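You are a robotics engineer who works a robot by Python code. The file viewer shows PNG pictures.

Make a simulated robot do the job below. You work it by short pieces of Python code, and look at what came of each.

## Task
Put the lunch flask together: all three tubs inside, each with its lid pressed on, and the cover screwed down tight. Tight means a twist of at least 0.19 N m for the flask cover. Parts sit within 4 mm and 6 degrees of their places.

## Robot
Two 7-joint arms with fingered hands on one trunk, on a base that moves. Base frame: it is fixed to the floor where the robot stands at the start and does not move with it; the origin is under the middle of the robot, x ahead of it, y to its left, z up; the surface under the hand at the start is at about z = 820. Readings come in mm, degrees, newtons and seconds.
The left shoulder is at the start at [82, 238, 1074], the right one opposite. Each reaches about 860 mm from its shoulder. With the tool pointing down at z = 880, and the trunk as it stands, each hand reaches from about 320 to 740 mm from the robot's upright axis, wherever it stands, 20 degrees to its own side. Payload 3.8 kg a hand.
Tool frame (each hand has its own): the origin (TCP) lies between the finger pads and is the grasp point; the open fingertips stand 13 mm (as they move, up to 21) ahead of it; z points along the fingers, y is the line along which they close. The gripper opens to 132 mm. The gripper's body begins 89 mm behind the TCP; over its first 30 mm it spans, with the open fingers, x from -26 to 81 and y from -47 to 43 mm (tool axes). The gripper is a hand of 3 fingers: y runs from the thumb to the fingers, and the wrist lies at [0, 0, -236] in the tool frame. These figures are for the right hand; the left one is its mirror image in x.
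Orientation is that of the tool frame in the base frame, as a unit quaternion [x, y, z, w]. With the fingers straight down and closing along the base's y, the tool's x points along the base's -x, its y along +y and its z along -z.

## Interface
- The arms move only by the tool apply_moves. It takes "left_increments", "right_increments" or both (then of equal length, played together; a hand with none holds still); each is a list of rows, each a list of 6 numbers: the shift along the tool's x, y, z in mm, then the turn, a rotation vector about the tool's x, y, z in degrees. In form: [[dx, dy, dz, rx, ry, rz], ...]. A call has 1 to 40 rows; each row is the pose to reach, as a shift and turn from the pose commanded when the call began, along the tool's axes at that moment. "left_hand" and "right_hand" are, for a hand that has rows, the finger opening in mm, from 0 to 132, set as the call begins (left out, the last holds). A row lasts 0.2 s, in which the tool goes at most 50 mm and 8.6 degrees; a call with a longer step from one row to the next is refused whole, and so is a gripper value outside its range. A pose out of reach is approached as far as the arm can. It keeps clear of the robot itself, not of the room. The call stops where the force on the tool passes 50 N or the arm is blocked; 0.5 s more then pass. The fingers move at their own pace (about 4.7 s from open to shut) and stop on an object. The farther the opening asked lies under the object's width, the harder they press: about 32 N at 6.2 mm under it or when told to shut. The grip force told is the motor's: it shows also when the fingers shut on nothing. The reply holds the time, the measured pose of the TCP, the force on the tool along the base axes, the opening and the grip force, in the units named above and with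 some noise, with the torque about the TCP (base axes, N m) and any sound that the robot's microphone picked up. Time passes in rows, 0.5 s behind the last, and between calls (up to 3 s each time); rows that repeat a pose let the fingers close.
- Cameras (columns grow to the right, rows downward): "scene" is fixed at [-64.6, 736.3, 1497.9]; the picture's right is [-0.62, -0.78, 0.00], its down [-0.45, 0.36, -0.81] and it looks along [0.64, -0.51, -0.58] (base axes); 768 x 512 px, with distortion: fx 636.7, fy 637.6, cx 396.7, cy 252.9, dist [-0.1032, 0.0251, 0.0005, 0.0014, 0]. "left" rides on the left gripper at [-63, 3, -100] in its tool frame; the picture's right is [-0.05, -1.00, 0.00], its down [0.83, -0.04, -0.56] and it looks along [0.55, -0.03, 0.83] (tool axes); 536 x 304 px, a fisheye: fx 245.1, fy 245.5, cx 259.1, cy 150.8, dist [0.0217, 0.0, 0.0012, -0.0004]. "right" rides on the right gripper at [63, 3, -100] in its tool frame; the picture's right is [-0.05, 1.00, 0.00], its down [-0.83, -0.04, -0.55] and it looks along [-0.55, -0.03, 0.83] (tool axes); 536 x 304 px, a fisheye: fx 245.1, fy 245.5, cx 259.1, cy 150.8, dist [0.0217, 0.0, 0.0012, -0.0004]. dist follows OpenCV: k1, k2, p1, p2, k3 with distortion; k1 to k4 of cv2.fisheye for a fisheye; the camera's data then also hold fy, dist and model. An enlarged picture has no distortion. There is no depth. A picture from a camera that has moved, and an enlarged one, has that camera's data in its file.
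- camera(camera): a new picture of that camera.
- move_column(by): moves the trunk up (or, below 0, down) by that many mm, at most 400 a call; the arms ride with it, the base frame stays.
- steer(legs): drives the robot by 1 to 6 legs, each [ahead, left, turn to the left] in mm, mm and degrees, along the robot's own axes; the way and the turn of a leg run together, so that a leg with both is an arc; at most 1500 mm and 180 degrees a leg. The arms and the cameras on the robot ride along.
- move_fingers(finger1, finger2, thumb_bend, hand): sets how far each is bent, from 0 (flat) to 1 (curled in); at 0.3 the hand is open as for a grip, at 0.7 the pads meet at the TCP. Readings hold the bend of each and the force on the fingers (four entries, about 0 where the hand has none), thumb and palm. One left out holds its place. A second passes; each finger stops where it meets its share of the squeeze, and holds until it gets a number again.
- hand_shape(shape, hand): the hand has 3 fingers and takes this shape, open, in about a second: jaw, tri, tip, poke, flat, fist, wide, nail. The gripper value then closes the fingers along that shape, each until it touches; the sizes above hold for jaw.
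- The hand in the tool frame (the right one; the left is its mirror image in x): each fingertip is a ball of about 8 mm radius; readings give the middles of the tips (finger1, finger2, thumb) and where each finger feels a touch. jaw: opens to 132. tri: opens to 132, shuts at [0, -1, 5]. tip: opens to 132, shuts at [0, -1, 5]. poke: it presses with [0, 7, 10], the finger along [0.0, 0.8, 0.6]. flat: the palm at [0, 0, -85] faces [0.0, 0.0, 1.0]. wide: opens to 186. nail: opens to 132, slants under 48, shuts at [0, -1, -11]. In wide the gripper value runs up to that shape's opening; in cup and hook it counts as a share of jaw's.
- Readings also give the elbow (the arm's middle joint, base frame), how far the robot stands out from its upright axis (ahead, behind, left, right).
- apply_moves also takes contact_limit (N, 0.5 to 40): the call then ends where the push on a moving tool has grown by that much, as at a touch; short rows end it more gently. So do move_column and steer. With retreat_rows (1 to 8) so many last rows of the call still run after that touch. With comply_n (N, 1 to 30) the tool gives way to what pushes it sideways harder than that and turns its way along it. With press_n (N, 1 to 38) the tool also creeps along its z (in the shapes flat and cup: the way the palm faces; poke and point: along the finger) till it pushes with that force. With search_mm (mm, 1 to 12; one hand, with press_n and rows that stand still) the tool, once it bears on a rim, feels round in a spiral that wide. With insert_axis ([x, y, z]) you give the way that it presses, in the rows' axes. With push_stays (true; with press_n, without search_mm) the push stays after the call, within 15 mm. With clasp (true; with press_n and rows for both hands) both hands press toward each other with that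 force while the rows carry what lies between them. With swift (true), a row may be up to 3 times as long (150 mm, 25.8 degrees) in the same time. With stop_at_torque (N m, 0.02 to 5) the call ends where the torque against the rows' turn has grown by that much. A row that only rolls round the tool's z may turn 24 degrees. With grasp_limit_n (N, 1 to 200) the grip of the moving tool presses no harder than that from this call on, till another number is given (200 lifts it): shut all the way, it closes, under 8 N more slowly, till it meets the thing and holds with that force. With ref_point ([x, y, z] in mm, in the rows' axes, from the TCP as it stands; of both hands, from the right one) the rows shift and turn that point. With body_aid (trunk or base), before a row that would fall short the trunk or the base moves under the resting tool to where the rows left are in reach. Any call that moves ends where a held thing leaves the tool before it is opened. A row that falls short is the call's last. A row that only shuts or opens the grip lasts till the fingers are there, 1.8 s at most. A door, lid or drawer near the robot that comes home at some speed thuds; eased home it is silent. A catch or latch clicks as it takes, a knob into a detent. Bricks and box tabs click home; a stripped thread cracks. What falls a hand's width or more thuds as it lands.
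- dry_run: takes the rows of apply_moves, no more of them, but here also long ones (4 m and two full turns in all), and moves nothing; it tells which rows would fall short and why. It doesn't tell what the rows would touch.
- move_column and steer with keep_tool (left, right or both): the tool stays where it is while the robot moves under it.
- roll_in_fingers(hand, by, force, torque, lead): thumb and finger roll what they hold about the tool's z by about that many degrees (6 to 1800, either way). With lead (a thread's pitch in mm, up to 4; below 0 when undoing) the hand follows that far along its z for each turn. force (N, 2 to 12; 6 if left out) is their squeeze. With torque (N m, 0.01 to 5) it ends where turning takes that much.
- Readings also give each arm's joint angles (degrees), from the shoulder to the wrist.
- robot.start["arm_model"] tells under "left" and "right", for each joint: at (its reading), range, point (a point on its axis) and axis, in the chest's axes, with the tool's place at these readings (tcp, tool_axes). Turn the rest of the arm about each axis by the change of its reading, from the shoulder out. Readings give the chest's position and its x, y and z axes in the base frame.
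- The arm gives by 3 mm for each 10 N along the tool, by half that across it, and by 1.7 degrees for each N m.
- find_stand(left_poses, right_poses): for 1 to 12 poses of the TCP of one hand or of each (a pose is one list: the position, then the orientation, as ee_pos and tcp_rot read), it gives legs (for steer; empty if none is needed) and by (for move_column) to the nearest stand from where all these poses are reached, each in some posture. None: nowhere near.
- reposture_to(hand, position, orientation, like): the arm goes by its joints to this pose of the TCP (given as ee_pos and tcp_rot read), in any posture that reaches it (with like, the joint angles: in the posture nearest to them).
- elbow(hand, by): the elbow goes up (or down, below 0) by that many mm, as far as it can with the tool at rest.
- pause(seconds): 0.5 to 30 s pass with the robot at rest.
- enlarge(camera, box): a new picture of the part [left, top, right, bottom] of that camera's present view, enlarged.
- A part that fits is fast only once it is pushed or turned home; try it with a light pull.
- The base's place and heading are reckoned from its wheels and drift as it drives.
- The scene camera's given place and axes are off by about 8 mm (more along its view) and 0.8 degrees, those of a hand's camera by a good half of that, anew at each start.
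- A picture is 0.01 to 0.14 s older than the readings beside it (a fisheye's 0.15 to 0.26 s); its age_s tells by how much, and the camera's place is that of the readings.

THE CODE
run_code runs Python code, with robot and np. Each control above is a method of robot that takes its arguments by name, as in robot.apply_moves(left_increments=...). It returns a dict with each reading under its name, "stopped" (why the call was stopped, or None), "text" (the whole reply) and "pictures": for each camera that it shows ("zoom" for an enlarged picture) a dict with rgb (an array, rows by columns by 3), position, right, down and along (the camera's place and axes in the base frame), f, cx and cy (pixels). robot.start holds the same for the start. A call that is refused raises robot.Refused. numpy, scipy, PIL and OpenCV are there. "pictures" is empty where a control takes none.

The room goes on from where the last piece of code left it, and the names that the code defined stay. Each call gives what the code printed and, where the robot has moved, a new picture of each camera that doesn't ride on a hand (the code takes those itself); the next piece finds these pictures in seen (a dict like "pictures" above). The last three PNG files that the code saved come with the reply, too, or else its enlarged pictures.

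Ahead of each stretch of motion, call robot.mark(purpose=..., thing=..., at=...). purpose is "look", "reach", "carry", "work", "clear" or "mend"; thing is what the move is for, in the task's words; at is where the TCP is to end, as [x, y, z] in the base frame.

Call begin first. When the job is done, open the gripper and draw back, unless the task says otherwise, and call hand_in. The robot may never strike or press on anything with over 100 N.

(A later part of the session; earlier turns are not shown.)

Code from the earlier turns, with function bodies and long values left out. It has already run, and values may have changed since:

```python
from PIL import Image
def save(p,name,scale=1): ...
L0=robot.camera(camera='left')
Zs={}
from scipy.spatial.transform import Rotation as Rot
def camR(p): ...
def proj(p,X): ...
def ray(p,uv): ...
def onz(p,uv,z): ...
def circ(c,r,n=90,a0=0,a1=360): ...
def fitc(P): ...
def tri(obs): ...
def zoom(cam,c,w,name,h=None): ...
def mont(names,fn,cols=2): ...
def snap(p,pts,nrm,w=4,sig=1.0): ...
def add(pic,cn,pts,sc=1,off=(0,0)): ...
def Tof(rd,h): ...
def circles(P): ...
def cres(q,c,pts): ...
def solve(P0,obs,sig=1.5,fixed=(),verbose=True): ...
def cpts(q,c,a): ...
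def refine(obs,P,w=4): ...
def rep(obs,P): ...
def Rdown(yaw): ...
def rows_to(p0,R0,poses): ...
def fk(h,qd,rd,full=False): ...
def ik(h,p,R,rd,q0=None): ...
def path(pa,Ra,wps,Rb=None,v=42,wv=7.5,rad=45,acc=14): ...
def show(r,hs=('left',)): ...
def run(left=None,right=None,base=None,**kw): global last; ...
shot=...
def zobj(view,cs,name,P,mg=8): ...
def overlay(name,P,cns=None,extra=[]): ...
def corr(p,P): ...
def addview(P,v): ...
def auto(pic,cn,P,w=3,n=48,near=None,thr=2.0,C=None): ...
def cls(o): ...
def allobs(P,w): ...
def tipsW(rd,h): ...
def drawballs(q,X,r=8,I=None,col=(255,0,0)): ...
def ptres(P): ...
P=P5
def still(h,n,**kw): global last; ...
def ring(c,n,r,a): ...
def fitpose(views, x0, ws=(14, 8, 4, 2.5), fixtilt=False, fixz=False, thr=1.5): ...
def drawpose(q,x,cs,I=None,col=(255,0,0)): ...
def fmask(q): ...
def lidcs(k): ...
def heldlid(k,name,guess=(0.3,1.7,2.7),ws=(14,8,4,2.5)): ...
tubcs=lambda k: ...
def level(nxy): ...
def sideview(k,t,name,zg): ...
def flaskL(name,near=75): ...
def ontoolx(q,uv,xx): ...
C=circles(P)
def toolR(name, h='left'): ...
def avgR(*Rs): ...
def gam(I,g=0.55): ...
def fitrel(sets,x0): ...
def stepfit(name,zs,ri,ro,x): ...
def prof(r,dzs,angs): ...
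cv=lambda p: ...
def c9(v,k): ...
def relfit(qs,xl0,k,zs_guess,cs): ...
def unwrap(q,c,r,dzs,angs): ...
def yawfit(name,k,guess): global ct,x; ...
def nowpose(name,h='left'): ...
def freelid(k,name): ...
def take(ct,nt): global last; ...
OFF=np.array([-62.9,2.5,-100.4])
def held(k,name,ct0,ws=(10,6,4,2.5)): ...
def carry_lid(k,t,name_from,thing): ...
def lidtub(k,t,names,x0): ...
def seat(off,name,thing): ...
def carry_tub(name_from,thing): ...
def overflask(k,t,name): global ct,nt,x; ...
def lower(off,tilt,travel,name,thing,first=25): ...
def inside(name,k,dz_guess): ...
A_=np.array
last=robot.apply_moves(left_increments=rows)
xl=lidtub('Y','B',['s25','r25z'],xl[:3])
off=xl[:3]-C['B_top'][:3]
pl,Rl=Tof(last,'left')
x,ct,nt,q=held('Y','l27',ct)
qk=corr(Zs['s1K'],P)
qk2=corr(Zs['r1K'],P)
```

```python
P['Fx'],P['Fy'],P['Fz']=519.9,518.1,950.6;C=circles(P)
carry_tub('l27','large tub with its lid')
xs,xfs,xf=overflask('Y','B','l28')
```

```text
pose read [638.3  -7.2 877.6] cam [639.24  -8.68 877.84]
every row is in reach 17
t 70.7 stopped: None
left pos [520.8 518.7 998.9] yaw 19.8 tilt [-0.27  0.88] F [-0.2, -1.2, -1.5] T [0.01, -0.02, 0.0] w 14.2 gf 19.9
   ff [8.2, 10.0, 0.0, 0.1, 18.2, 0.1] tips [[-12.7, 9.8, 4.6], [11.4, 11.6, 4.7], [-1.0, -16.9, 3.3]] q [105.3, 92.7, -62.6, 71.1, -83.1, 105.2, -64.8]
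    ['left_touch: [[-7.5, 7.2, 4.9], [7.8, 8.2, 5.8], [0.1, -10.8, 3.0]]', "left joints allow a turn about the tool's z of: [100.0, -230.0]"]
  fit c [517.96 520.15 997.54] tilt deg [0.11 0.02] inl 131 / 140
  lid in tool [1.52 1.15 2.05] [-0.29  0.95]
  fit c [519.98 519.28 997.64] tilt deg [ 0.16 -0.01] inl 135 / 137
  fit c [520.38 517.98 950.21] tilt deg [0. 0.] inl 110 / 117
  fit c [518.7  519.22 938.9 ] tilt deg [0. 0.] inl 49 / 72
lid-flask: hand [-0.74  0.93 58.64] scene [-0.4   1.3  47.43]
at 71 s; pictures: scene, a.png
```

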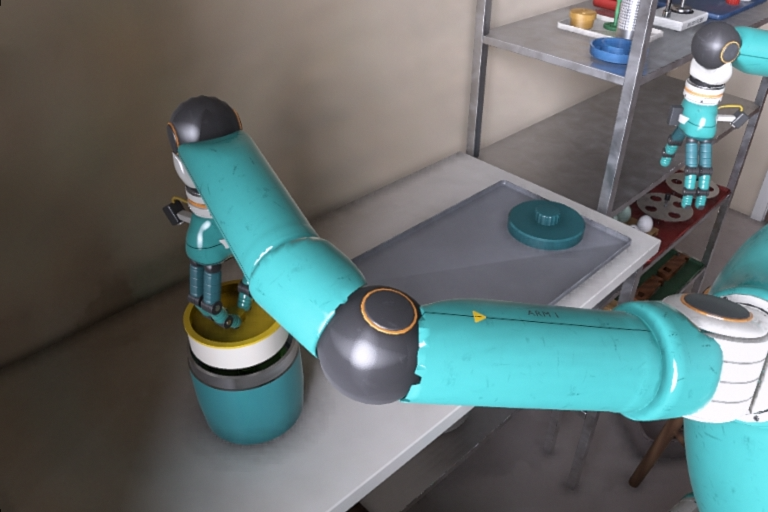

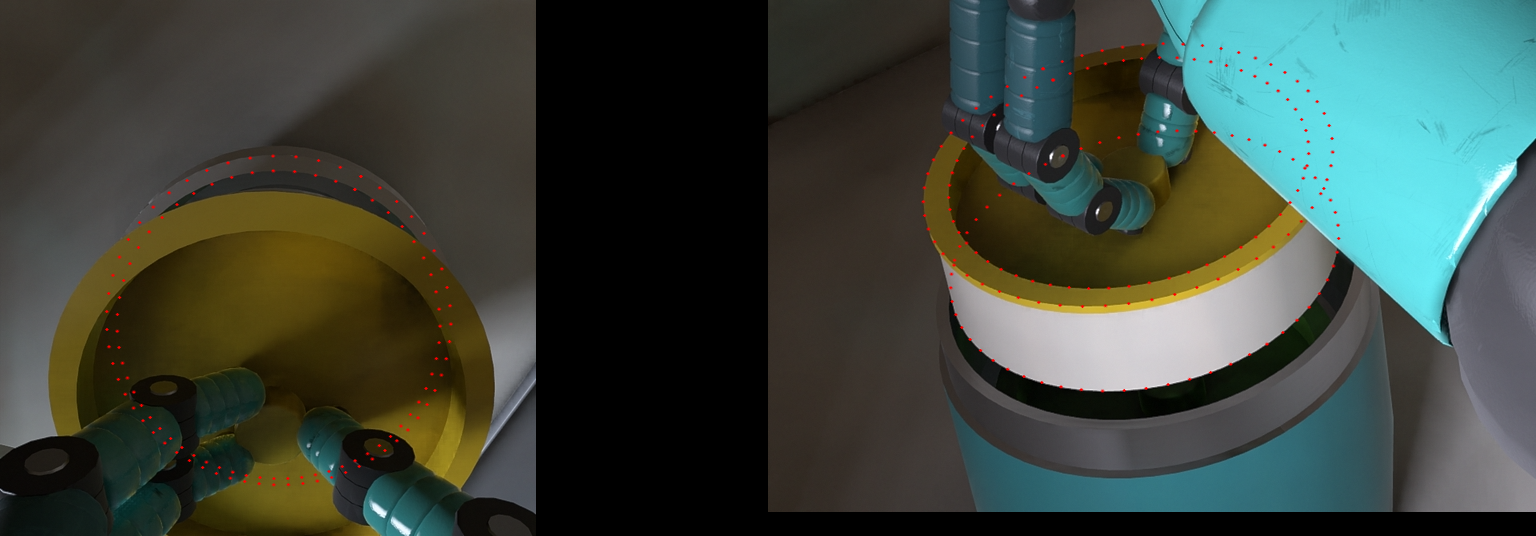

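```python
lower([0.0,0.2],[0.13,0.0],52.5,'l28','large tub with its lid',first=6)
x,ct,nt,q=held('Y','l29',ct)
shot('scene','s29');qs=fmask(corr(zobj('s29',[C['F_sho'],C['F_top']],'s29z',P),P))
xs=fitpose([(qs,[(P['Yr']-P['lw'],0,None),(P['Yr']-P['lw'],-12,-60)])],[P['Fx'],P['Fy'],P['Fz']-5.1],ws=(8,5,3,2));qs.pop('mask')
xfs=fitpose([(qs,[(P['Fri'],0,80),(P['Fro'],0,80),(P['Frs'],-P['Fs'],70)])],[P['Fx'],P['Fy'],P['Fz']],ws=(5,3,2),fixtilt=True);print(xs[:3]-xfs[:3])
xf=fitpose([(q,[(P['Fri'],0,None),(P['Fro'],0,None)])],x[:3]-(xs[:3]-xfs[:3]),ws=(5,3,2),fixtilt=True);print(x[:3]-xf[:3])
mont([drawpose(q,xf,[(P['Fri'],0,0)]),drawpose(qs,xs,lidcs('Y'))],'a.png')
```

```text
pose read [520.8 518.7 998.9] cam [519.69 519.47 999.65]
t 72.0 stopped: None
left pos [521.6 517.9 954.1] yaw 19.9 tilt [-0.27  0.88] F [0.5, 0.6, -1.5] T [-0.01, 0.0, -0.02] w 14.2 gf 20.4
   ff [8.2, 10.0, 0.1, 0.0, 18.1, 0.0] tips [[-12.7, 9.8, 4.6], [11.4, 11.6, 4.7], [-1.0, -16.9, 3.3]] q [102.2, 94.1, -67.2, 74.8, -80.8, 97.7, -63.6]
    ['left_touch: [[-6.9, 7.5, 4.6], [8.5, 7.5, 4.7], [0.0, -10.4, 3.9]]', "left joints allow a turn about the tool's z of: [100.0, -230.0]"]
t 73.8 stopped: stopped in row 6 (left hand): the force on the tool changed by as much as was asked; the commanded pose now lies on the row's line, as far along as the tool got
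left pos [521.6 518.  947.3] yaw 19.8 tilt [-0.14  0.79] F [-0.2, 0.5, 0.2] T [-0.01, -0.02, 0.01] w 14.3 gf 19.9
   ff [8.4, 10.1, 0.0, 0.0, 20.2, 0.1] tips [[-12.7, 9.8, 4.6], [11.4, 11.6, 4.7], [-1.0, -16.9, 3.3]] q [101.2, 94.2, -67.2, 75.4, -80.6, 96.5, -63.3]
    ['left_touch: [[-7.5, 6.9, 4.9], [7.7, 8.2, 5.3], [0.7, -12.3, 4.7]]', "left joints allow a turn about the tool's z of: [100.0, -230.0]", "stopped in row 6 (left hand): the force on the tool changed by as much as was asked; the commanded pose now lies on the row's line, as far along as the tool got"]
  fit c [519.13 517.76 944.83] tilt deg [-0.1  -0.05] inl 134 / 143
  lid in tool [1.55 1.17 2.14] [-0.18  0.87]
  fit c [521.29 517.38 944.75] tilt deg [ 0.02 -0.05] inl 61 / 64
  fit c [520.04 518.1  950.52] tilt deg [0. 0.] inl 95 / 102
[ 1.25 -0.73 -5.77]
  fit c [519.2  518.11 949.81] tilt deg [0. 0.] inl 129 / 133
[-0.07 -0.35 -4.99]
at 74 s; pictures: scene, a.png
```

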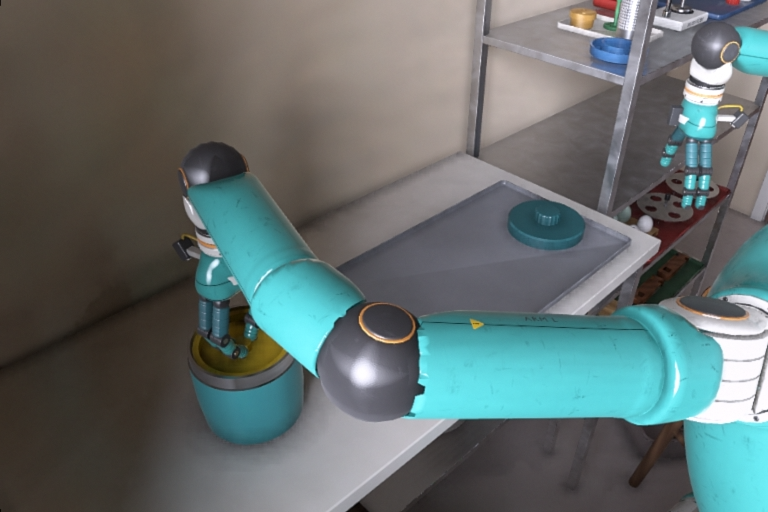

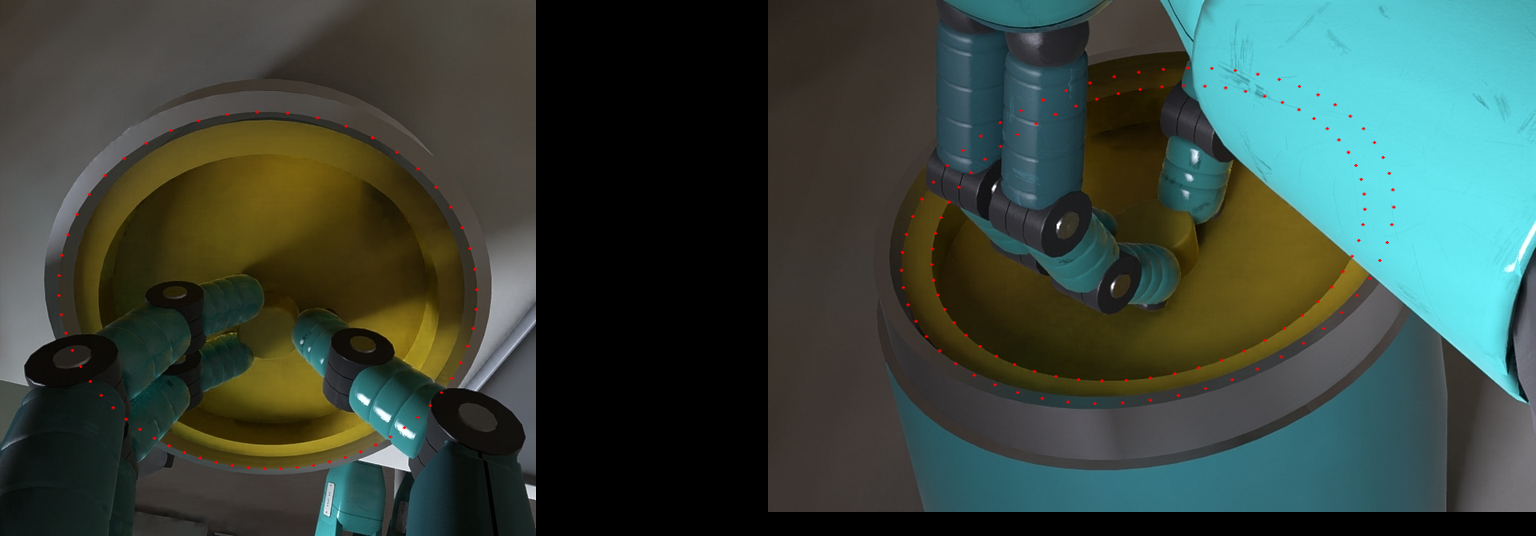

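```python
Lp=dict(L0['pictures']['left']);Lp['cam']='left';q0=corr(Lp,P)
print('wall',onz(q0,[(168,20),(185,140),(212,238)],0),'bin',onz(q0,[(215,123),(237,140)],0),'table end',onz(q0,[(43,47),(33,3)],820),'feet',onz(q0,[(315,58),(352,60)],0))
def Rside(head,pitch):  # left hand, camera on top; pitch down
    return Rot.from_euler('z',head,degrees=True).as_matrix()@Rot.from_euler('y',-(90-pitch),degrees=True).as_matrix()@Rdown(0)
F=np.array([P['Fx'],P['Fy'],0.])
def sidepose(head,back,z=888,pitch=10):
    R=Rside(head,pitch);return F+[0,0,z]-R[:,2]*back,R
def pq(p,R): return [float(v) for v in np.r_[p,Rot.from_matrix(R).as_quat()]]
print(Rside(-20,10))
r=robot.find_stand(left_poses=[pq(*sidepose(-20,12)),pq(*sidepose(-20,125))],right_poses=[pq(F+[0,0,1020],Rdown(0)),pq(F+[0,0,970],Rdown(0))]);print(r['text'])
def tobase(p,R,b):
    Rz=Rot.from_euler('z',-b[2],degrees=True).as_matrix();return Rz@(p-np.array([b[0],b[1],0])),Rz@R
for b in [(0,0,0),(0,250,30),(0,300,20),(0,400,5)]:
    print('base',b)
    if b[1]:
        for z in (1020,970):
            p_,R_=tobase(F+[0,0,z],Rdown(b[2]),b);qq,e=ik('right',p_,R_,last);print('  R',p_.round(),qq.round(),round(e,1))
    for head in (0,-20,-40):
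        qq=np.array(last['left_joint angles'])
        for pit in (70,50,30): qq,e=ik('left',*tobase(*sidepose(head,125,pitch=pit),b),last,qq)
        for back in (125,12):
            p_,R_=tobase(*sidepose(head,back),b);qq,e=ik('left',p_,R_,last,qq);print('  L',head,back,p_.round(),qq.round(),round(e,1),fk('left',qq,last,True)[2][3].round())
```

```text
wall [[  264.43   844.97     0.  ]
 [ -424.71   801.56     0.  ]
 [-1376.02   698.49     0.  ]] bin [[-303.07  613.92    0.  ]
 [-408.11  488.03    0.  ]] table end [[295.07 835.15 820.  ]
 [390.04 847.11 820.  ]] feet [[ 98.14 108.17   0.  ]
 [113.19 -89.82   0.  ]]
[[-0.16  0.34  0.93]
 [ 0.06  0.94 -0.34]
 [-0.98  0.   -0.17]]
legs: [[225.0, 300.0, 0.0], [0.0, 0.0, 15.0]]
by: 100.0
base (0, 0, 0)
  L 0 125 [397. 518. 910.] [ 39. 130. -86. 131. -75. -67. -95.] 0.0 [  92.  514. 1241.]
  L 0 12 [508. 518. 890.] [  37.  118.  -65.  118.  -63.  -51. -102.] 0.0 [ 119.  539. 1185.]
  L -20 125 [404. 560. 910.] [ 141.  147. -132.   98.  -20.   41. -172.] 46.9 [ -42.  529. 1074.]
  L -20 12 [509. 522. 890.] [ 161.  147. -147.  101.  -29.   26. -172.] 22.9 [  -2.  534. 1021.]
  L -40 125 [426. 597. 910.] [ 170.  147. -139.   71.  -33.   73. -172.] 34.5 [  20.  536. 1011.]
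  L -40 12 [511. 526. 890.] [ 170.  147. -147.   89.  -34.   49. -172.] 43.8 [  21.  535. 1007.]
base (0, 250, 30)
  R [ 584.  -28. 1020.] [139.  38. -93.  61. 117. -93. -38.] 0.0
  R [584. -28. 970.] [134.  39. -92.  67. 113. -89. -35.] 0.0
  L 0 125 [478.  34. 910.] [  19.  -23.   -7.  142. -164.   65. -126.] 1.9 [ 39. 107. 774.]
  L 0 12 [574. -22. 890.] [  35.  -23.    0.  119. -164.   55. -127.] 8.4 [114.  98. 780.]
  L -20 125 [505.  67. 910.] [  33.   27.   -3.  132. -126.   52. -105.] 0.0 [145. 368. 778.]
  L -20 12 [577. -19. 890.] [  46.   18.  -13.  114. -136.   48. -106.] 0.0 [211. 300. 780.]
  L -40 125 [542.  88. 910.] [  44.   34.    1.  108.  -87.   61. -136.] 0.0 [210. 393. 816.]
  L -40 12 [580. -17. 890.] [  57.   37.  -23.   99.  -89.   41. -133.] 0.0 [272. 377. 849.]
base (0, 300, 20)
  R [ 563.   27. 1020.] [140.  31. -91.  59. 117. -93. -33.] 0.0
  R [563.  27. 970.] [135.  32. -90.  65. 113. -89. -30.] 0.0
  L 0 125 [447.  69. 910.] [   5.  -23.  -13.  144. -164.   49. -129.] 23.4 [-27. 110. 785.]
  L 0 12 [552.  31. 890.] [  27.  -23.   -0.  127. -164.   51. -127.] 21.0 [ 76. 104. 773.]
  L -20 125 [469. 106. 910.] [  22.   15.    4.  143. -136.   60. -107.] 0.0 [ 76. 317. 751.]
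  L -20 12 [554.  35. 890.] [  36.    8.   -4.  125. -146.   56. -108.] 0.0 [148. 260. 753.]
  L -40 125 [502. 134. 910.] [  30.   46.    2.  123.  -88.   46. -127.] 0.0 [138. 458. 836.]
  L -40 12 [557.  37. 890.] [  60.   63.  -45.  114. -102.   10. -102.] 0.0 [260. 477. 944.]
base (0, 400, 5)
  R [ 528.   72. 1020.] [141.  27. -88.  62. 117. -93. -26.] 0.0
  R [528.  72. 970.] [136.  28. -88.  67. 113. -89. -23.] 0.0
  L 0 125 [406.  83. 910.] [ 167.  -23. -139.  144. -121.   94.  119.] 21.8 [ 213.  -47. 1198.]
  L 0 12 [516.  73. 890.] [ 145.   18. -145.  135. -159.  102.   81.] 0.0 [ 373.  145. 1212.]
  L -20 125 [417. 124. 910.] [   3.   -2.   -0.  144. -136.   42. -129.] 48.0 [-41. 229. 760.]
  L -20 12 [518.  77. 890.] [  24.  -11.   -2.  137. -164.   59. -115.] 0.0 [ 68. 169. 751.]
  L -40 125 [441. 159. 910.] [  11.   48.    6.  142. -117.   34. -100.] 0.0 [ 43. 480. 847.]
  L -40 12 [520.  81. 890.] [  30.   22.   -1.  130. -130.   52. -109.] 0.0 [127. 343. 764.]
at 74 s; pictures: scene
```

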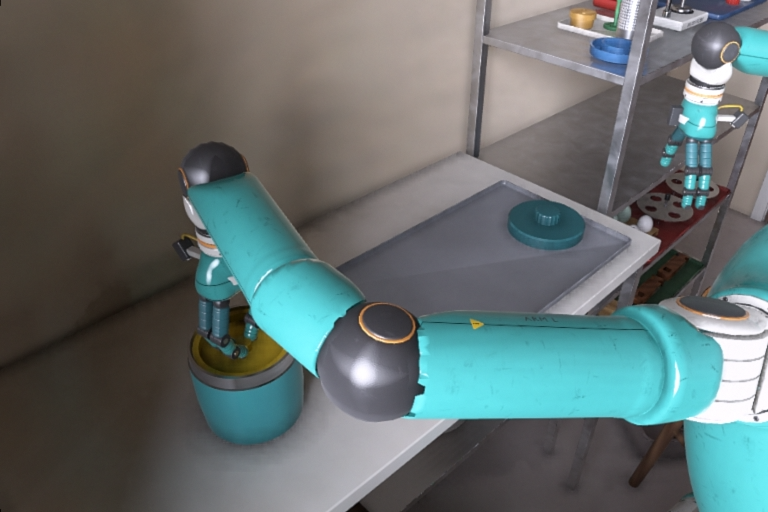

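```python
print('sill',tri([(q0,(22,43)),(corr(Zs['l8'],P),(74,212))]))
pl,Rl=nowpose('l29');pr,Rr=Tof(last,'right')
K=np.array([P['Kx'],P['Ky'],0.])
for b in [(0,0,0),(0,70,0),(0,110,0),(0,150,0)]:
  for head in (40,50,60):
    Rs=[(np.array([400,0,1000.]),Rside(50,50)),tobase(*sidepose(head,130,888,20),b),tobase(*sidepose(head,14,888,20),b)]
    Ls=[tobase(F+[0,0,1020],Rdown(20),b)]*3
    t=robot.dry_run(left_increments=rows_to(pl,Rl,Ls),right_increments=rows_to(pr,Rr,Rs))['text'].split('\n')[0]
    qq=None
    for p_,R_ in Rs: qq,e=ik('right',p_,R_,last,qq)
    print(b,head,t[:140],qq.round(),round(e,1),fk('right',qq,last,True)[2][[3,5]].round().tolist())
Ls=[(F+[0,0,990],Rdown(20)),(K+[0,0,920],Rdown(130)),(K+[0,0,862],Rdown(130)),(K+[0,0,900],Rdown(130)),(np.array([530,250,1020.]),Rdown(195)),(F+[0,-110,1020],Rdown(235)),(F+[0,-110,972],Rdown(235))]+[(F+[0,-110,970],Rdown(y)) for y in (150,60,-30,-85)]
print(robot.dry_run(left_increments=rows_to(pl,Rl,Ls))['text'])
```

```text
sill (array([318.71, 798.05, 901.38]), [np.float64(1.899185676320131), np.float64(1.8991856763200186)])
  pose read [521.6 518.  947.3] cam [520.91 516.98 947.04]
(0, 0, 0) 40 right hand would fall short: row 3 (row 3: joint 2 at its end (1 is at the shoulder); short by 78.0 mm and 0.0 degrees; no clear posture rea [122. -23. -90.  35.  23. -34.  -2.] 48.1 [[280.0, 23.0, 1045.0], [348.0, 306.0, 979.0]]
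(0, 0, 0) 50 right hand would fall short: row 3 (row 3: joint 2 at its end (1 is at the shoulder); short by 40.0 mm and 0.0 degrees; no clear posture rea [121. -23. -90.  31.  26. -24.  -9.] 33.1 [[280.0, 21.0, 1040.0], [369.0, 300.0, 976.0]]
(0, 0, 0) 60 right hand would fall short: row 3 (row 3: joint 2 at its end (1 is at the shoulder); short by 26.0 mm and 0.0 degrees; the last pose is in  [120. -23. -90.  25.  39. -13. -27.] 24.6 [[281.0, 20.0, 1036.0], [395.0, 290.0, 975.0]]
(0, 70, 0) 40 every row is in reach [120. -19. -89.  43.  19. -46.  -0.] 0.0 [[296.0, 9.0, 1041.0], [340.0, 297.0, 974.0]]
(0, 70, 0) 50 every row is in reach [118. -12. -88.  50.  18. -36.  -5.] 0.0 [[326.0, -20.0, 1040.0], [369.0, 268.0, 974.0]]
(0, 70, 0) 60 every row is in reach [116.  -8. -86.  52.  21. -24. -15.] 0.0 [[343.0, -42.0, 1037.0], [402.0, 244.0, 974.0]]
(0, 110, 0) 40 every row is in reach [117.  -9. -87.  61.  14. -53.   1.] 0.0 [[338.0, -35.0, 1040.0], [340.0, 257.0, 974.0]]
(0, 110, 0) 50 every row is in reach [114.  -3. -85.  66.  13. -43.  -5.] 0.0 [[358.0, -65.0, 1034.0], [369.0, 228.0, 974.0]]
(0, 110, 0) 60 every row is in reach [112.   1. -83.  66.  17. -30. -16.] 0.0 [[370.0, -88.0, 1027.0], [402.0, 204.0, 974.0]]
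(0, 150, 0) 40 every row is in reach [113.  -1. -85.  75.  11. -59.   0.] 0.0 [[364.0, -76.0, 1030.0], [340.0, 217.0, 974.0]]
(0, 150, 0) 50 every row is in reach [109.   4. -82.  78.  10. -47.  -8.] 0.0 [[377.0, -108.0, 1018.0], [369.0, 188.0, 974.0]]
(0, 150, 0) 60 every row is in reach [106.   8. -79.  78.  16. -34. -21.] 0.0 [[384.0, -132.0, 1008.0], [402.0, 164.0, 974.0]]
left hand would fall short: row 6, 7, 8 (row 6: joint 6, 7 at its end (1 is at the shoulder); short by 9.0 mm and 14.0 degrees; another posture of the arm reaches the last pose; with body_aid the robot looks for a place from which the rows are in reach)
left fingertips at the last pose, as now bent (base frame): [[531.0, 397.0, 965.0], [531.0, 421.0, 965.0], [503.0, 407.0, 967.0]]
at 74 s; pictures: scene
```

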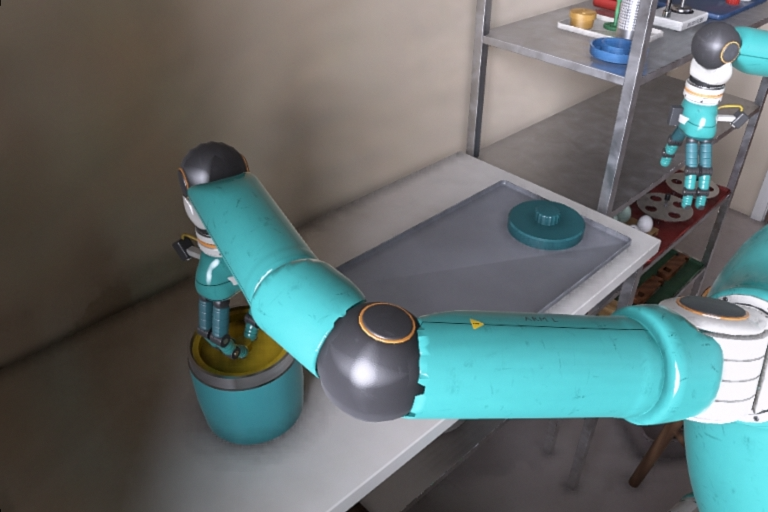

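```python
robot.mark(purpose='clear',thing='large tub with its lid',at=[float(v) for v in pl+[0,0,38]])
run(left=[(pl+[0,0,z],Rl) for z in (0,0.2,1,7,22,38)],base={'left':(pl,Rl)},left_hand=62)
shot('left','l30');q=fmask(corr(zobj('l30',[C['F_top']],'l30z',P),P))
xl=fitpose([(q,[(P['Yr']-P['lw'],0,None),(10.85,-1.2,None)])],[P['Fx'],P['Fy'],P['Fz']-5],ws=(12,6,3,2),fixtilt=True);xl=fitpose([(q,lidcs('Y'))],xl,ws=(2.5,2))
xf=fitpose([(q,[(P['Fri'],0,None),(P['Fro'],0,None)])],xl[:3]+[0,0,5],ws=(5,3,2),fixtilt=True);print('yellow-rim',xl[:3]-xf[:3])
Image.fromarray(drawpose(q,xf,[(P['Fri'],0,0),(P['Fro'],0,0)],I=drawpose(q,xl,lidcs('Y'),col=(0,0,255)))).resize((900,900),Image.LANCZOS).save('a.png')
```

```text
t 77.0 stopped: None
left pos [519.9 518.8 985.2] yaw 19.9 tilt [-0.14  0.79] F [-0.2, -0.5, -0.5] T [0.01, -0.01, -0.01] w 62.1 gf 0.0
   ff [0.0, 0.0, 0.1, 0.0, 0.0, 0.1] tips [[-12.4, 39.2, 4.9], [12.5, 39.2, 5.0], [0.6, -40.3, 4.3]] q [105.2, 93.4, -65.2, 72.6, -81.8, 102.5, -64.1]
    ["left joints allow a turn about the tool's z of: [100.0, -230.0]"]
  fit c [520.15 515.89 951.84] tilt deg [0. 0.] inl 117 / 163
  fit c [520.2  515.76 951.63] tilt deg [-0.1   0.04] inl 139 / 145
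  fit c [519.67 517.76 956.73] tilt deg [0. 0.] inl 135 / 144
yellow-rim [ 0.53 -2.   -5.1 ]
at 77 s; pictures: scene, a.png
```

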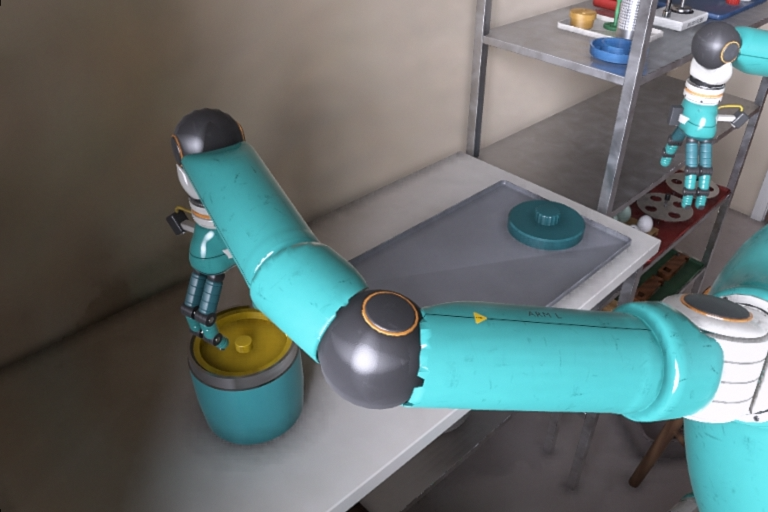

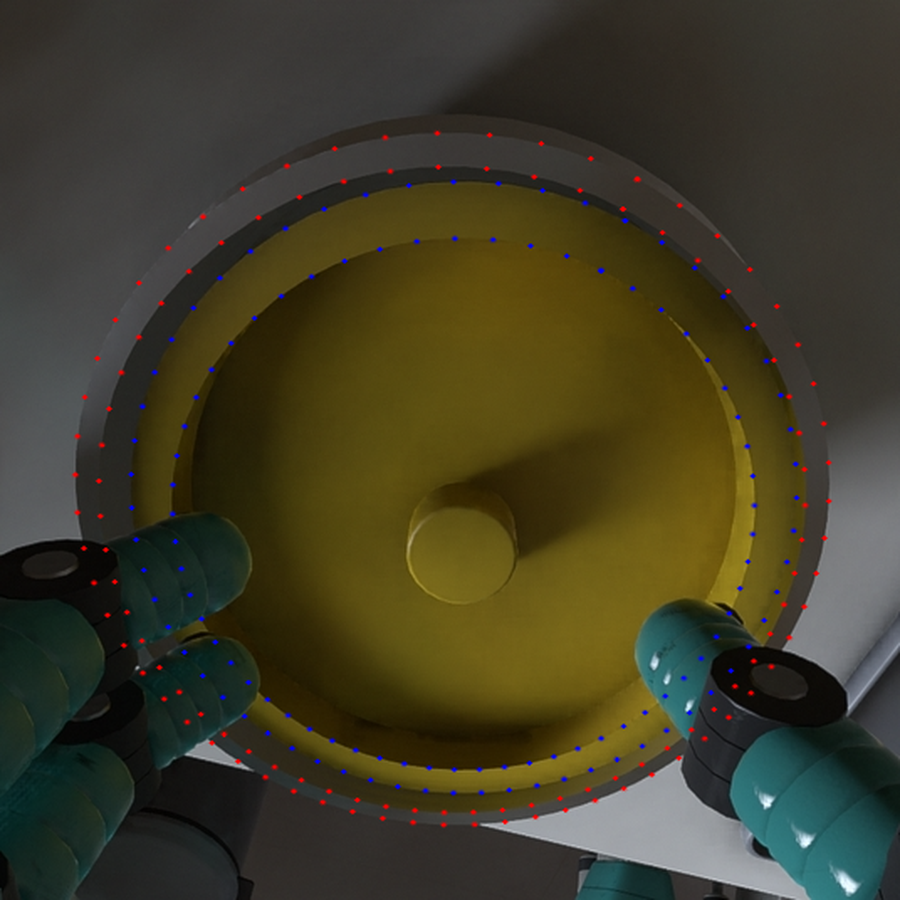

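```python
R=toolR('l30');p2=np.asarray(Zs['l30']['position'])-R@OFF;ct=R.T@(xl[:3]-p2);print(ct)
pl,Rl=Tof(last,'left');Rl=avgR(Rl,R)
lid=pl+Rl@ct;ey=Rl[:,1]*[1,1,0];ey/=np.linalg.norm(ey)
pa=lid-Rl@np.array([0.7,1.5,3.3]);pb=pa+ey*(4.5+2.8)
robot.mark(purpose='mend',thing='large tub with its lid',at=[float(v) for v in pb])
h=pl[2]-pa[2]
PL=[(np.r_[pl[:2]+(pa-pl)[:2]*a,pa[2]+h*b],Rl) for a,b in ((.3,.88),(.6,.7),(.9,.5),(1,.3),(1,.13),(1,.03))]+[(pa+(pb-pa)*a,Rl) for a in (.2,.55,.8,1)]
run(left=PL,base={'left':(pl,Rl)},left_hand=28)
x,ct,nt,q=held('Y','l31',np.array([0.7,-3,3.3]),ws=(12,8,4,2.5))
xl=fitpose([(q,[(P['Yr']-P['lw'],0,None),(10.85,-1.2,None)])],x,ws=(4,2.5))
xf=fitpose([(q,[(P['Fri'],0,None),(P['Fro'],0,None)])],xl[:3]+[.4,-.7,5.1],ws=(6,4,2),fixtilt=True);print('yellow-rim',xl[:3]-xf[:3])
Image.fromarray(drawpose(q,xf,[(P['Fri'],0,0),(P['Fro'],0,0)],I=drawpose(q,xl,lidcs('Y'),col=(0,0,255)))).resize((900,900),Image.LANCZOS).save('a.png')
```

```text
[ 1.07 -1.73 34.39]
t 79.2 stopped: None
left pos [518.3 521.9 953.6] yaw 19.8 tilt [-0.14  0.79] F [-0.1, -0.6, 0.6] T [-0.04, -0.01, -0.01] w 27.4 gf 0.1
   ff [0.0, 0.0, 0.0, 0.1, 0.3, 0.0] tips [[-12.4, 21.8, 4.7], [12.0, 22.0, 5.1], [0.3, -22.6, 4.2]] q [100.9, 94.4, -65.8, 74.8, -81.0, 97.7, -64.1]
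    ['left_touch: [-, -, [-0.4, -16.3, 9.4]]', "left joints allow a turn about the tool's z of: [100.0, -230.0]"]
  fit c [519.42 517.44 945.65] tilt deg [-0.06  0.  ] inl 128 / 144
  lid in tool [ 1.17 -4.41  8.89] [-0.17  1.01]
  fit c [519.46 517.45 946.02] tilt deg [-0.3  -0.22] inl 106 / 145
  fit c [521.58 517.79 953.11] tilt deg [0. 0.] inl 47 / 95
yellow-rim [-2.12 -0.34 -7.09]
at 79 s; pictures: scene, a.png
```

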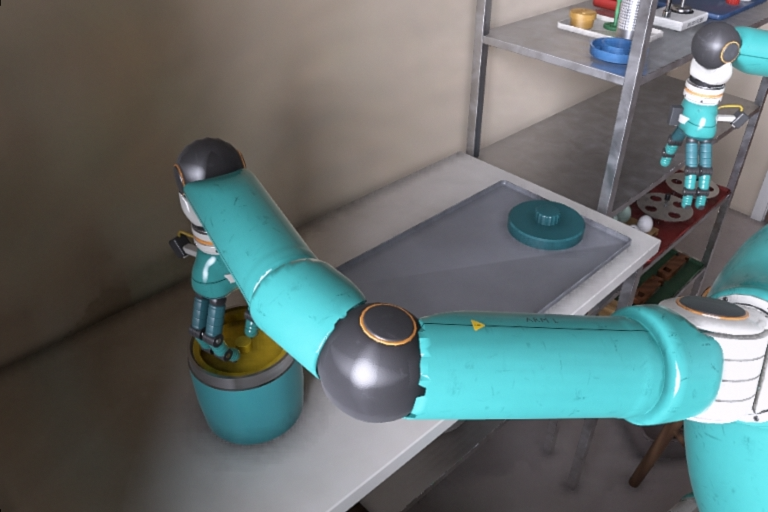

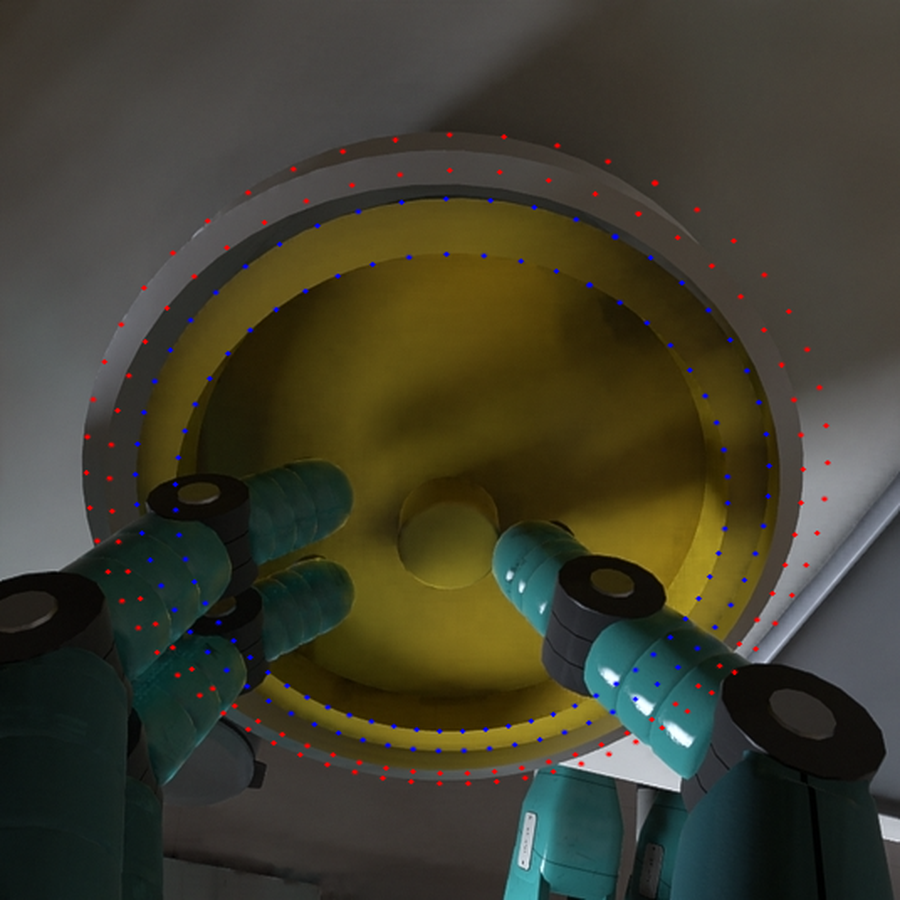

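```python
s_=536/900
def rimrel(q,x,pts):
    c0=fitrel([([(q,pts)],P['Fri'],0)],x[:3]+[0,0,5])[0]
    xf=fitpose([(q,[(P['Fri'],0,None),(P['Fro'],0,None)])],c0,ws=(3,2),fixtilt=True);print('yellow-rim',x[:3]-xf[:3]);return xf
xf=rimrel(q,x,A_([(106,470),(135,360),(240,243),(450,185),(620,220),(745,345),(779,475),(450,773),(320,752)])*s_)
```

```text
fit c [518.92 519.42 950.7 ] tilt deg [0. 0.] inl 128 / 133
yellow-rim [ 0.5  -1.98 -5.05]
at 79 s; pictures: none, as the robot has not moved
```

```python
pl,Rl=Tof(last,'left')
run(left=[(pl+ey*s,Rl) for s in (1.1,2.2,3.0)])
x,ct,nt,q=held('Y','l32',ct,ws=(6,4,2.5))
xf=fitpose([(q,[(P['Fri'],0,None),(P['Fro'],0,None)])],x[:3]+[.45,-.7,5.05],ws=(5,3,2),fixtilt=True);print('yellow-rim',x[:3]-xf[:3])
Image.fromarray(drawpose(q,xf,[(P['Fri'],0,0),(P['Fro'],0,0)],I=drawpose(q,x,lidcs('Y'),col=(0,0,255)))).resize((900,900),Image.LANCZOS).save('a.png')
```

```text
t 80.1 stopped: None
left pos [517.2 524.2 953.5] yaw 19.8 tilt [-0.16  0.9 ] F [-0.5, 0.5, 0.3] T [-0.02, 0.02, -0.02] w 26.6 gf 0.1
   ff [0.0, 0.0, 0.0, 0.0, 0.4, 0.0] tips [[-12.4, 21.8, 4.7], [12.0, 22.0, 5.1], [0.3, -22.6, 4.2]] q [100.8, 94.6, -65.8, 74.6, -81.0, 97.7, -64.5]
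    ['left_touch: [-, -, [0.1, -16.4, 8.6]]', "left joints allow a turn about the tool's z of: [100.0, -230.0]"]
  fit c [517.23 518.83 945.81] tilt deg [0.03 0.12] inl 129 / 140
  lid in tool [ 1.24 -4.42  8.94] [-0.2   1.07]
  fit c [517.55 517.58 950.89] tilt deg [0. 0.] inl 130 / 133
yellow-rim [-0.32  1.25 -5.08]
at 80 s; pictures: scene, a.png
```

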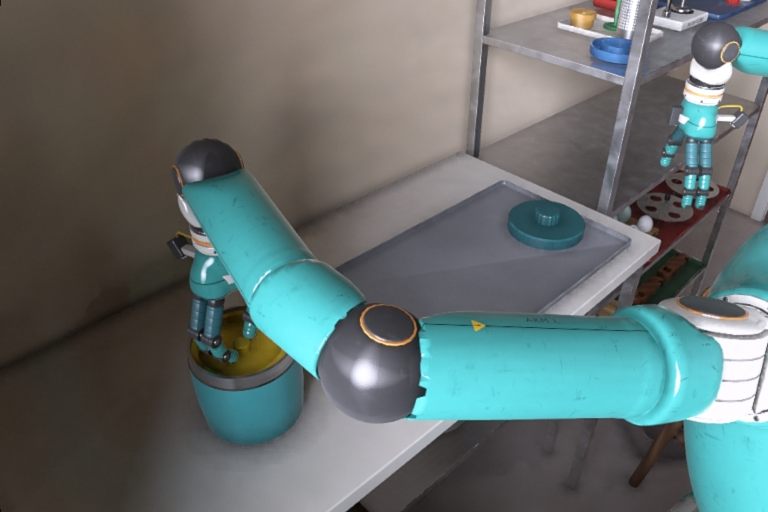

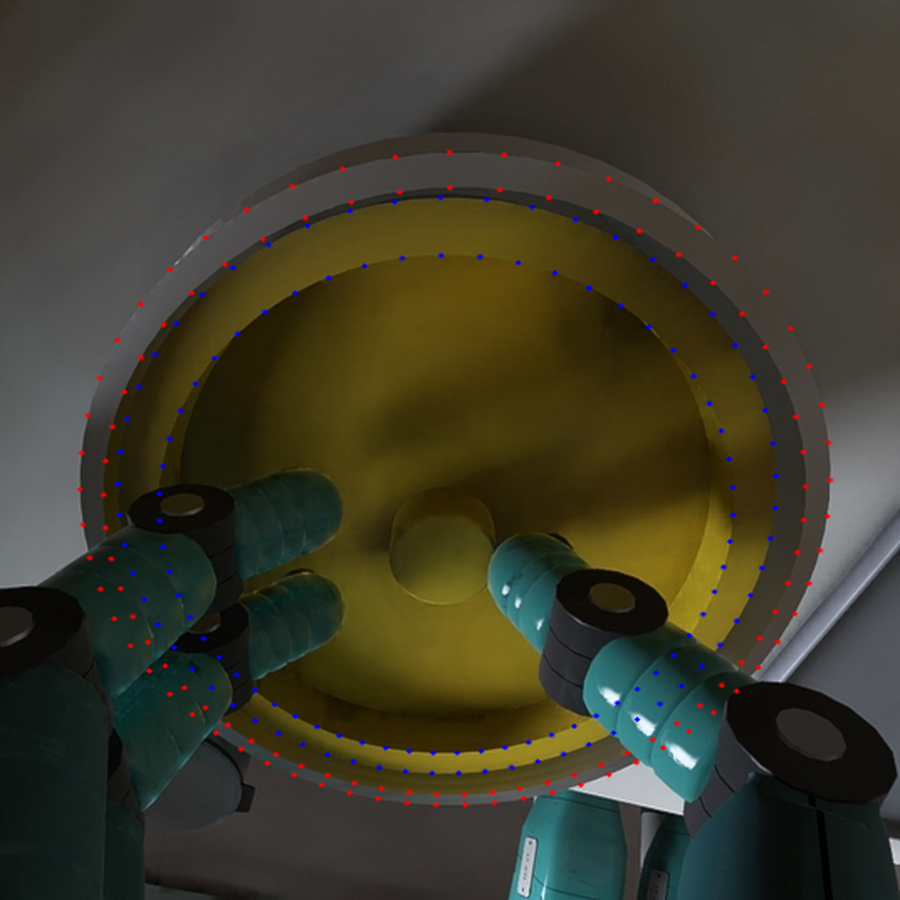

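```python
pl,Rl=nowpose('l32');Rg=Rdown(125)
tg=K+[0,0,900]-Rg@np.array([0,1.8,0])
up=[(pl+[0,0,z]-ey*s,Rl) for s,z in ((0.7,4),(1.5,15))]
PL=up+path(up[-1][0],Rl,[[pl[0],pl[1]-4,1000],[545,150,985],[tg[0],tg[1]+10,935],tg],Rg,v=48,acc=15,wv=8.0,rad=[28,150,40])
t=robot.dry_run(left_increments=rows_to(pl,Rl,PL))['text'].split('\n')[0];print(t,len(PL));assert t.startswith('every')
robot.mark(purpose='reach',thing='flask cover',at=[float(tg[0]),float(tg[1]),862.])
run(left=PL,base={'left':(pl,Rl)},left_hand=64)
shot('scene','s33');qs=corr(zobj('s33',[C['F_sho'],C['F_top']],'s33z',P),P);save(qs,'b.png')
shot('left','l33');q=fmask(corr(zobj('l33',[C['K_top']],'l33z',P,mg=12),P))
Kcs=[(P['Kr']-P['Kch'],0,None)]
Image.fromarray(drawpose(q,C['K_top'][:3],Kcs+[(P['Kr'],-P['Kc'],0),(24.4,19.5,0)],I=gam(q['rgb'],.7))).resize((1072,1072),Image.LANCZOS).save('a.png')
```

```text
pose read [517.2 524.2 953.5] cam [516.96 523.24 954.81]
every row is in reach 20
t 84.6 stopped: None
left pos [ 571.7 -144.5  903.9] yaw 125.2 tilt [ 0.15 -0.46] F [0.3, -0.4, 1.1] T [0.02, -0.01, 0.03] w 63.7 gf 0.1
   ff [0.0, 0.0, 0.0, 0.1, 0.1, 0.0] tips [[-12.9, 39.1, 4.8], [11.4, 40.1, 4.5], [-0.1, -41.1, 4.1]] q [127.7, 3.2, -76.2, 28.7, -83.9, 93.0, 88.0]
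    ["left joints allow a turn about the tool's z of: [260.0, -80.0]"]
at 85 s; pictures: scene, b.png, a.png
```

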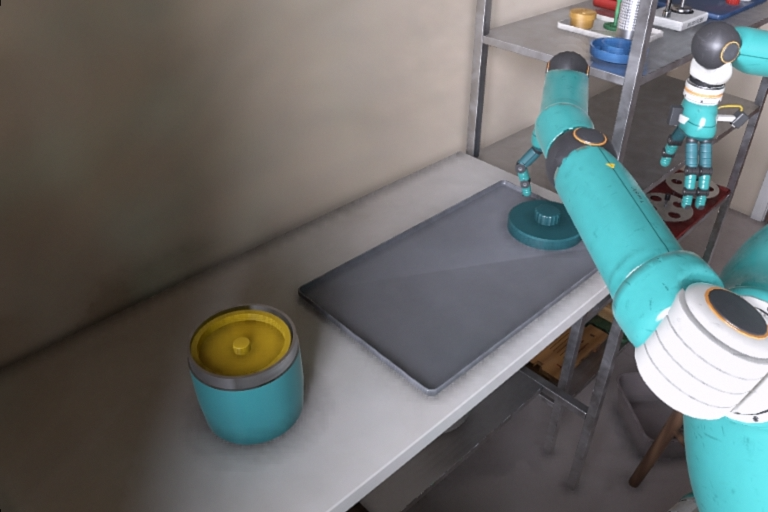

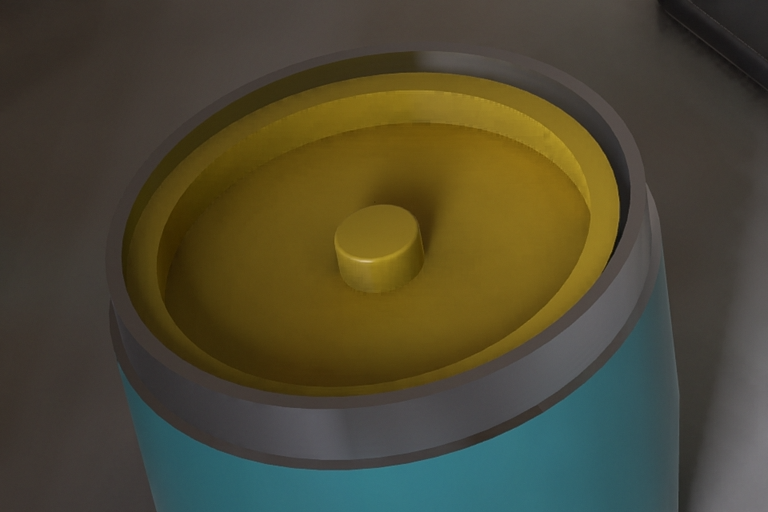

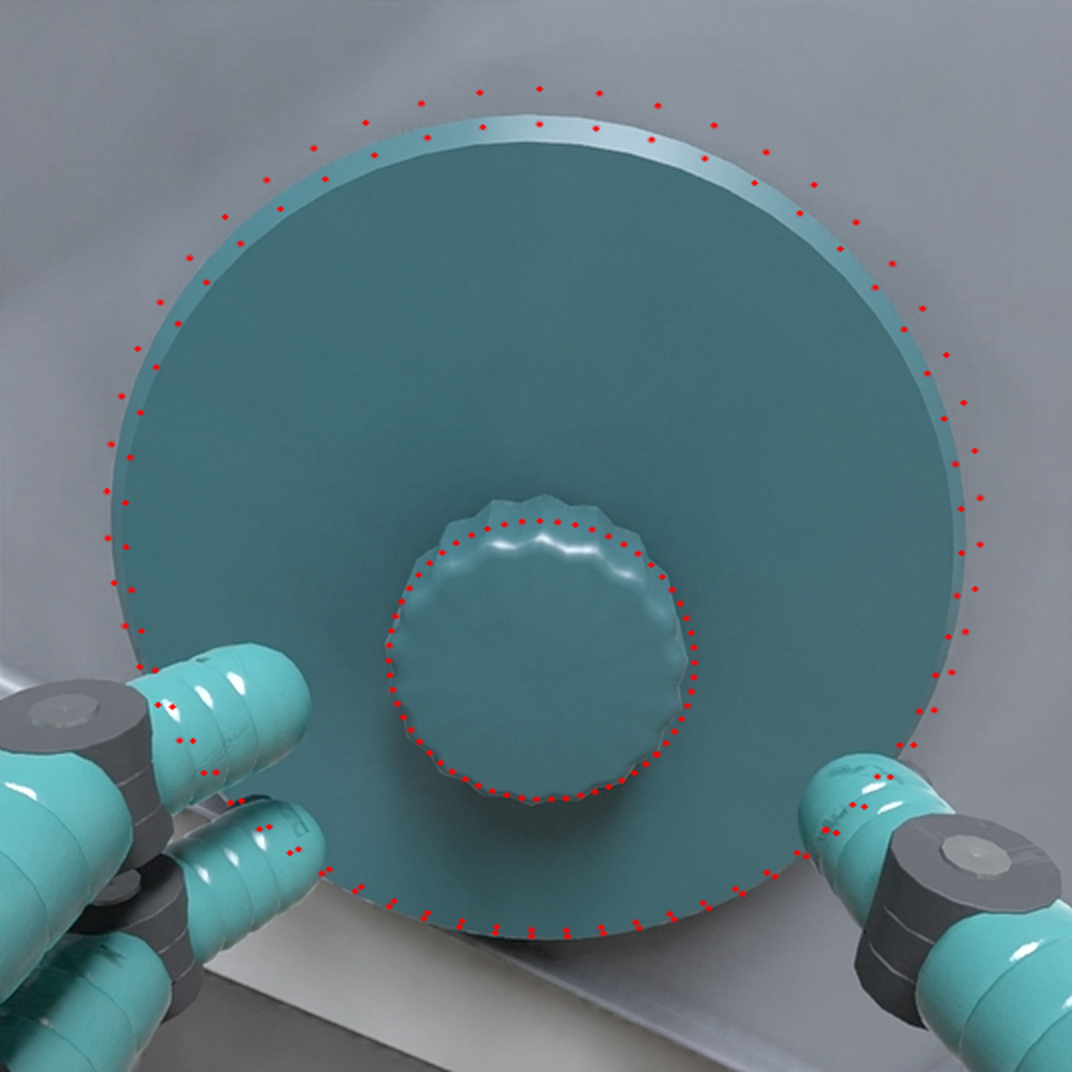

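```python
q.pop('mask')
top=A_([(123,520),(175,330),(320,190),(535,141),(750,192),(900,340),(954,540),(920,700),(540,940),(700,905),(380,903)])/2
ch=A_([(111,520),(165,318),(310,167),(535,114),(760,170),(910,326),(966,540)])/2
c0=fitrel([([(q,top)],71.93,0)],C['K_top'][:3])[0]
xk=fitpose([(q,Kcs)],c0,ws=(3,2),thr=1)
for dz in (2.4,3,4): print(dz,fitc(onz(q,ch,xk[2]-dz)))
R=toolR('l33');p2=np.asarray(Zs['l33']['position'])-R@OFF;ck=R.T@(xk[:3]-p2);nk=R.T@A_([xk[3],xk[4],1]);print('cover in tool',ck,np.degrees(nk[:2]),p2)
qk2=corr(Zs['r1K'],P)
for z in (822,824,825.6): print(z,fitc(onz(qk2,[(85,128),(140,88),(255,61),(380,90),(450,145)],z)))
print(fitc(onz(qk2,[(44,240),(75,165),(130,124),(245,99),(380,132),(460,195),(495,275)],842.5)))
```

```text
fit c [ 567.47 -150.23  845.81] tilt deg [-0.29  0.33] inl 72 / 89
2.4 [ 567.11 -149.25   74.39    0.26]
3 [ 567.25 -149.46   74.67    0.26]
4 [ 567.49 -149.82   75.14    0.26]
cover in tool [-0.03  5.18 57.86] [-0.11  0.21] [ 571.66 -146.92  903.65]
822 [ 568.45 -149.04   73.58    0.39]
824 [ 566.7  -150.16   73.02    0.39]
825.6 [ 565.29 -151.05   72.58    0.38]
[ 567.55 -147.56   74.45    0.59]
at 85 s; pictures: none, as the robot has not moved
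```

```python
P['Kr']=74.7;P['Kch']=2.77;P['Kc']=3.0;C=circles(P)
Kcs=[(71.93,0,None),(74.7,-3,85)]
xk=fitpose([(q,Kcs)],xk[:3],ws=(3,2),thr=1,fixtilt=True)
pl,Rl=Tof(last,'left');Rl=avgR(Rl,R);ck=R.T@(xk[:3]-p2);print(ck,np.degrees(R[:2,2]))
Rg=Rdown(125.2);tg=pl+Rl@ck-Rg@A_([0.66,2.6,16.5]);h=pl[2]-tg[2]
run(left=[(np.r_[pl[:2]+(tg-pl)[:2]*a,tg[2]+h*b],Rg) for a,b in ((.4,.82),(.8,.55),(1,.28),(1,.09),(1,0))],base={'left':(pl,Rl)})
assert abs(last['left_force'][2])<4
still('left',1,left_hand=0,grasp_limit_n=30)
def heldcover(name,ck0,ws=(10,6,3,2)):
    shot('left',name);R=toolR(name);p2=np.asarray(Zs[name]['position'])-R@OFF;c=p2+R@ck0
    q=corr(zobj(name,[(c[0],c[1],c[2],79)],name+'z',P,mg=6),P)
    x=fitpose([(q,Kcs)],c,ws=ws,thr=1);ck=R.T@(x[:3]-p2);n=A_([x[3],x[4],1.]);nk=R.T@n/np.linalg.norm(n);print('  cover in tool',ck,np.degrees(nk[:2]));return x,ck,nk,q
xk,ck,nk,q=heldcover('l34',A_([0.66,2.6,16.5]))
Image.fromarray(drawpose(q,xk,Kcs,I=gam(q['rgb'],.7))).resize((900,900),Image.LANCZOS).save('a.png')
```

```text
fit c [ 567.51 -150.2   846.23] tilt deg [0. 0.] inl 99 / 128
[-0.03  5.13 57.44] [ 0.06 -0.36]
t 86.0 stopped: None
left pos [ 568.4 -147.5  863.5] yaw 125.1 tilt [-0.15 -0.05] F [-0.6, 0.7, 0.2] T [0.0, 0.0, 0.0] w 63.7 gf 0.0
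   ff [0.1, 0.0, 0.0, 0.0, 0.1, 0.0] tips [[-12.9, 39.1, 4.8], [11.4, 40.1, 4.5], [-0.1, -41.1, 4.1]] q [124.1, 2.2, -77.7, 29.6, -85.1, 89.9, 88.8]
    ["left joints allow a turn about the tool's z of: [260.0, -80.0]"]
t 87.6 stopped: None
left pos [ 568.6 -147.4  863.1] yaw 125.1 tilt [-0.15 -0.05] F [-0.4, -0.2, 0.5] T [0.02, 0.02, 0.0] w 38.4 gf 29.9
   ff [14.2, 13.2, 0.0, 0.0, 26.9, 0.1] tips [[-11.8, 27.2, 5.1], [12.2, 26.5, 4.2], [-0.7, -26.8, 4.4]] q [124.1, 2.1, -77.7, 29.5, -85.1, 89.9, 88.7]
    ['left_mean force: [-0.02, -0.16, 0.08]', 'left_touch: [[-9.6, 21.7, 4.4], [10.5, 22.8, 5.0], [-0.1, -21.3, 3.8]]', 'right_mean force: [0.01, 0.13, 0.18]', "left joints allow a turn about the tool's z of: [260.0, -80.0]"]
  fit c [ 565.95 -150.3   847.02] tilt deg [-0.1  -0.32] inl 107 / 126
  cover in tool [-0.09  2.33 15.96] [0.09 0.52]
at 88 s; pictures: scene, a.png
```

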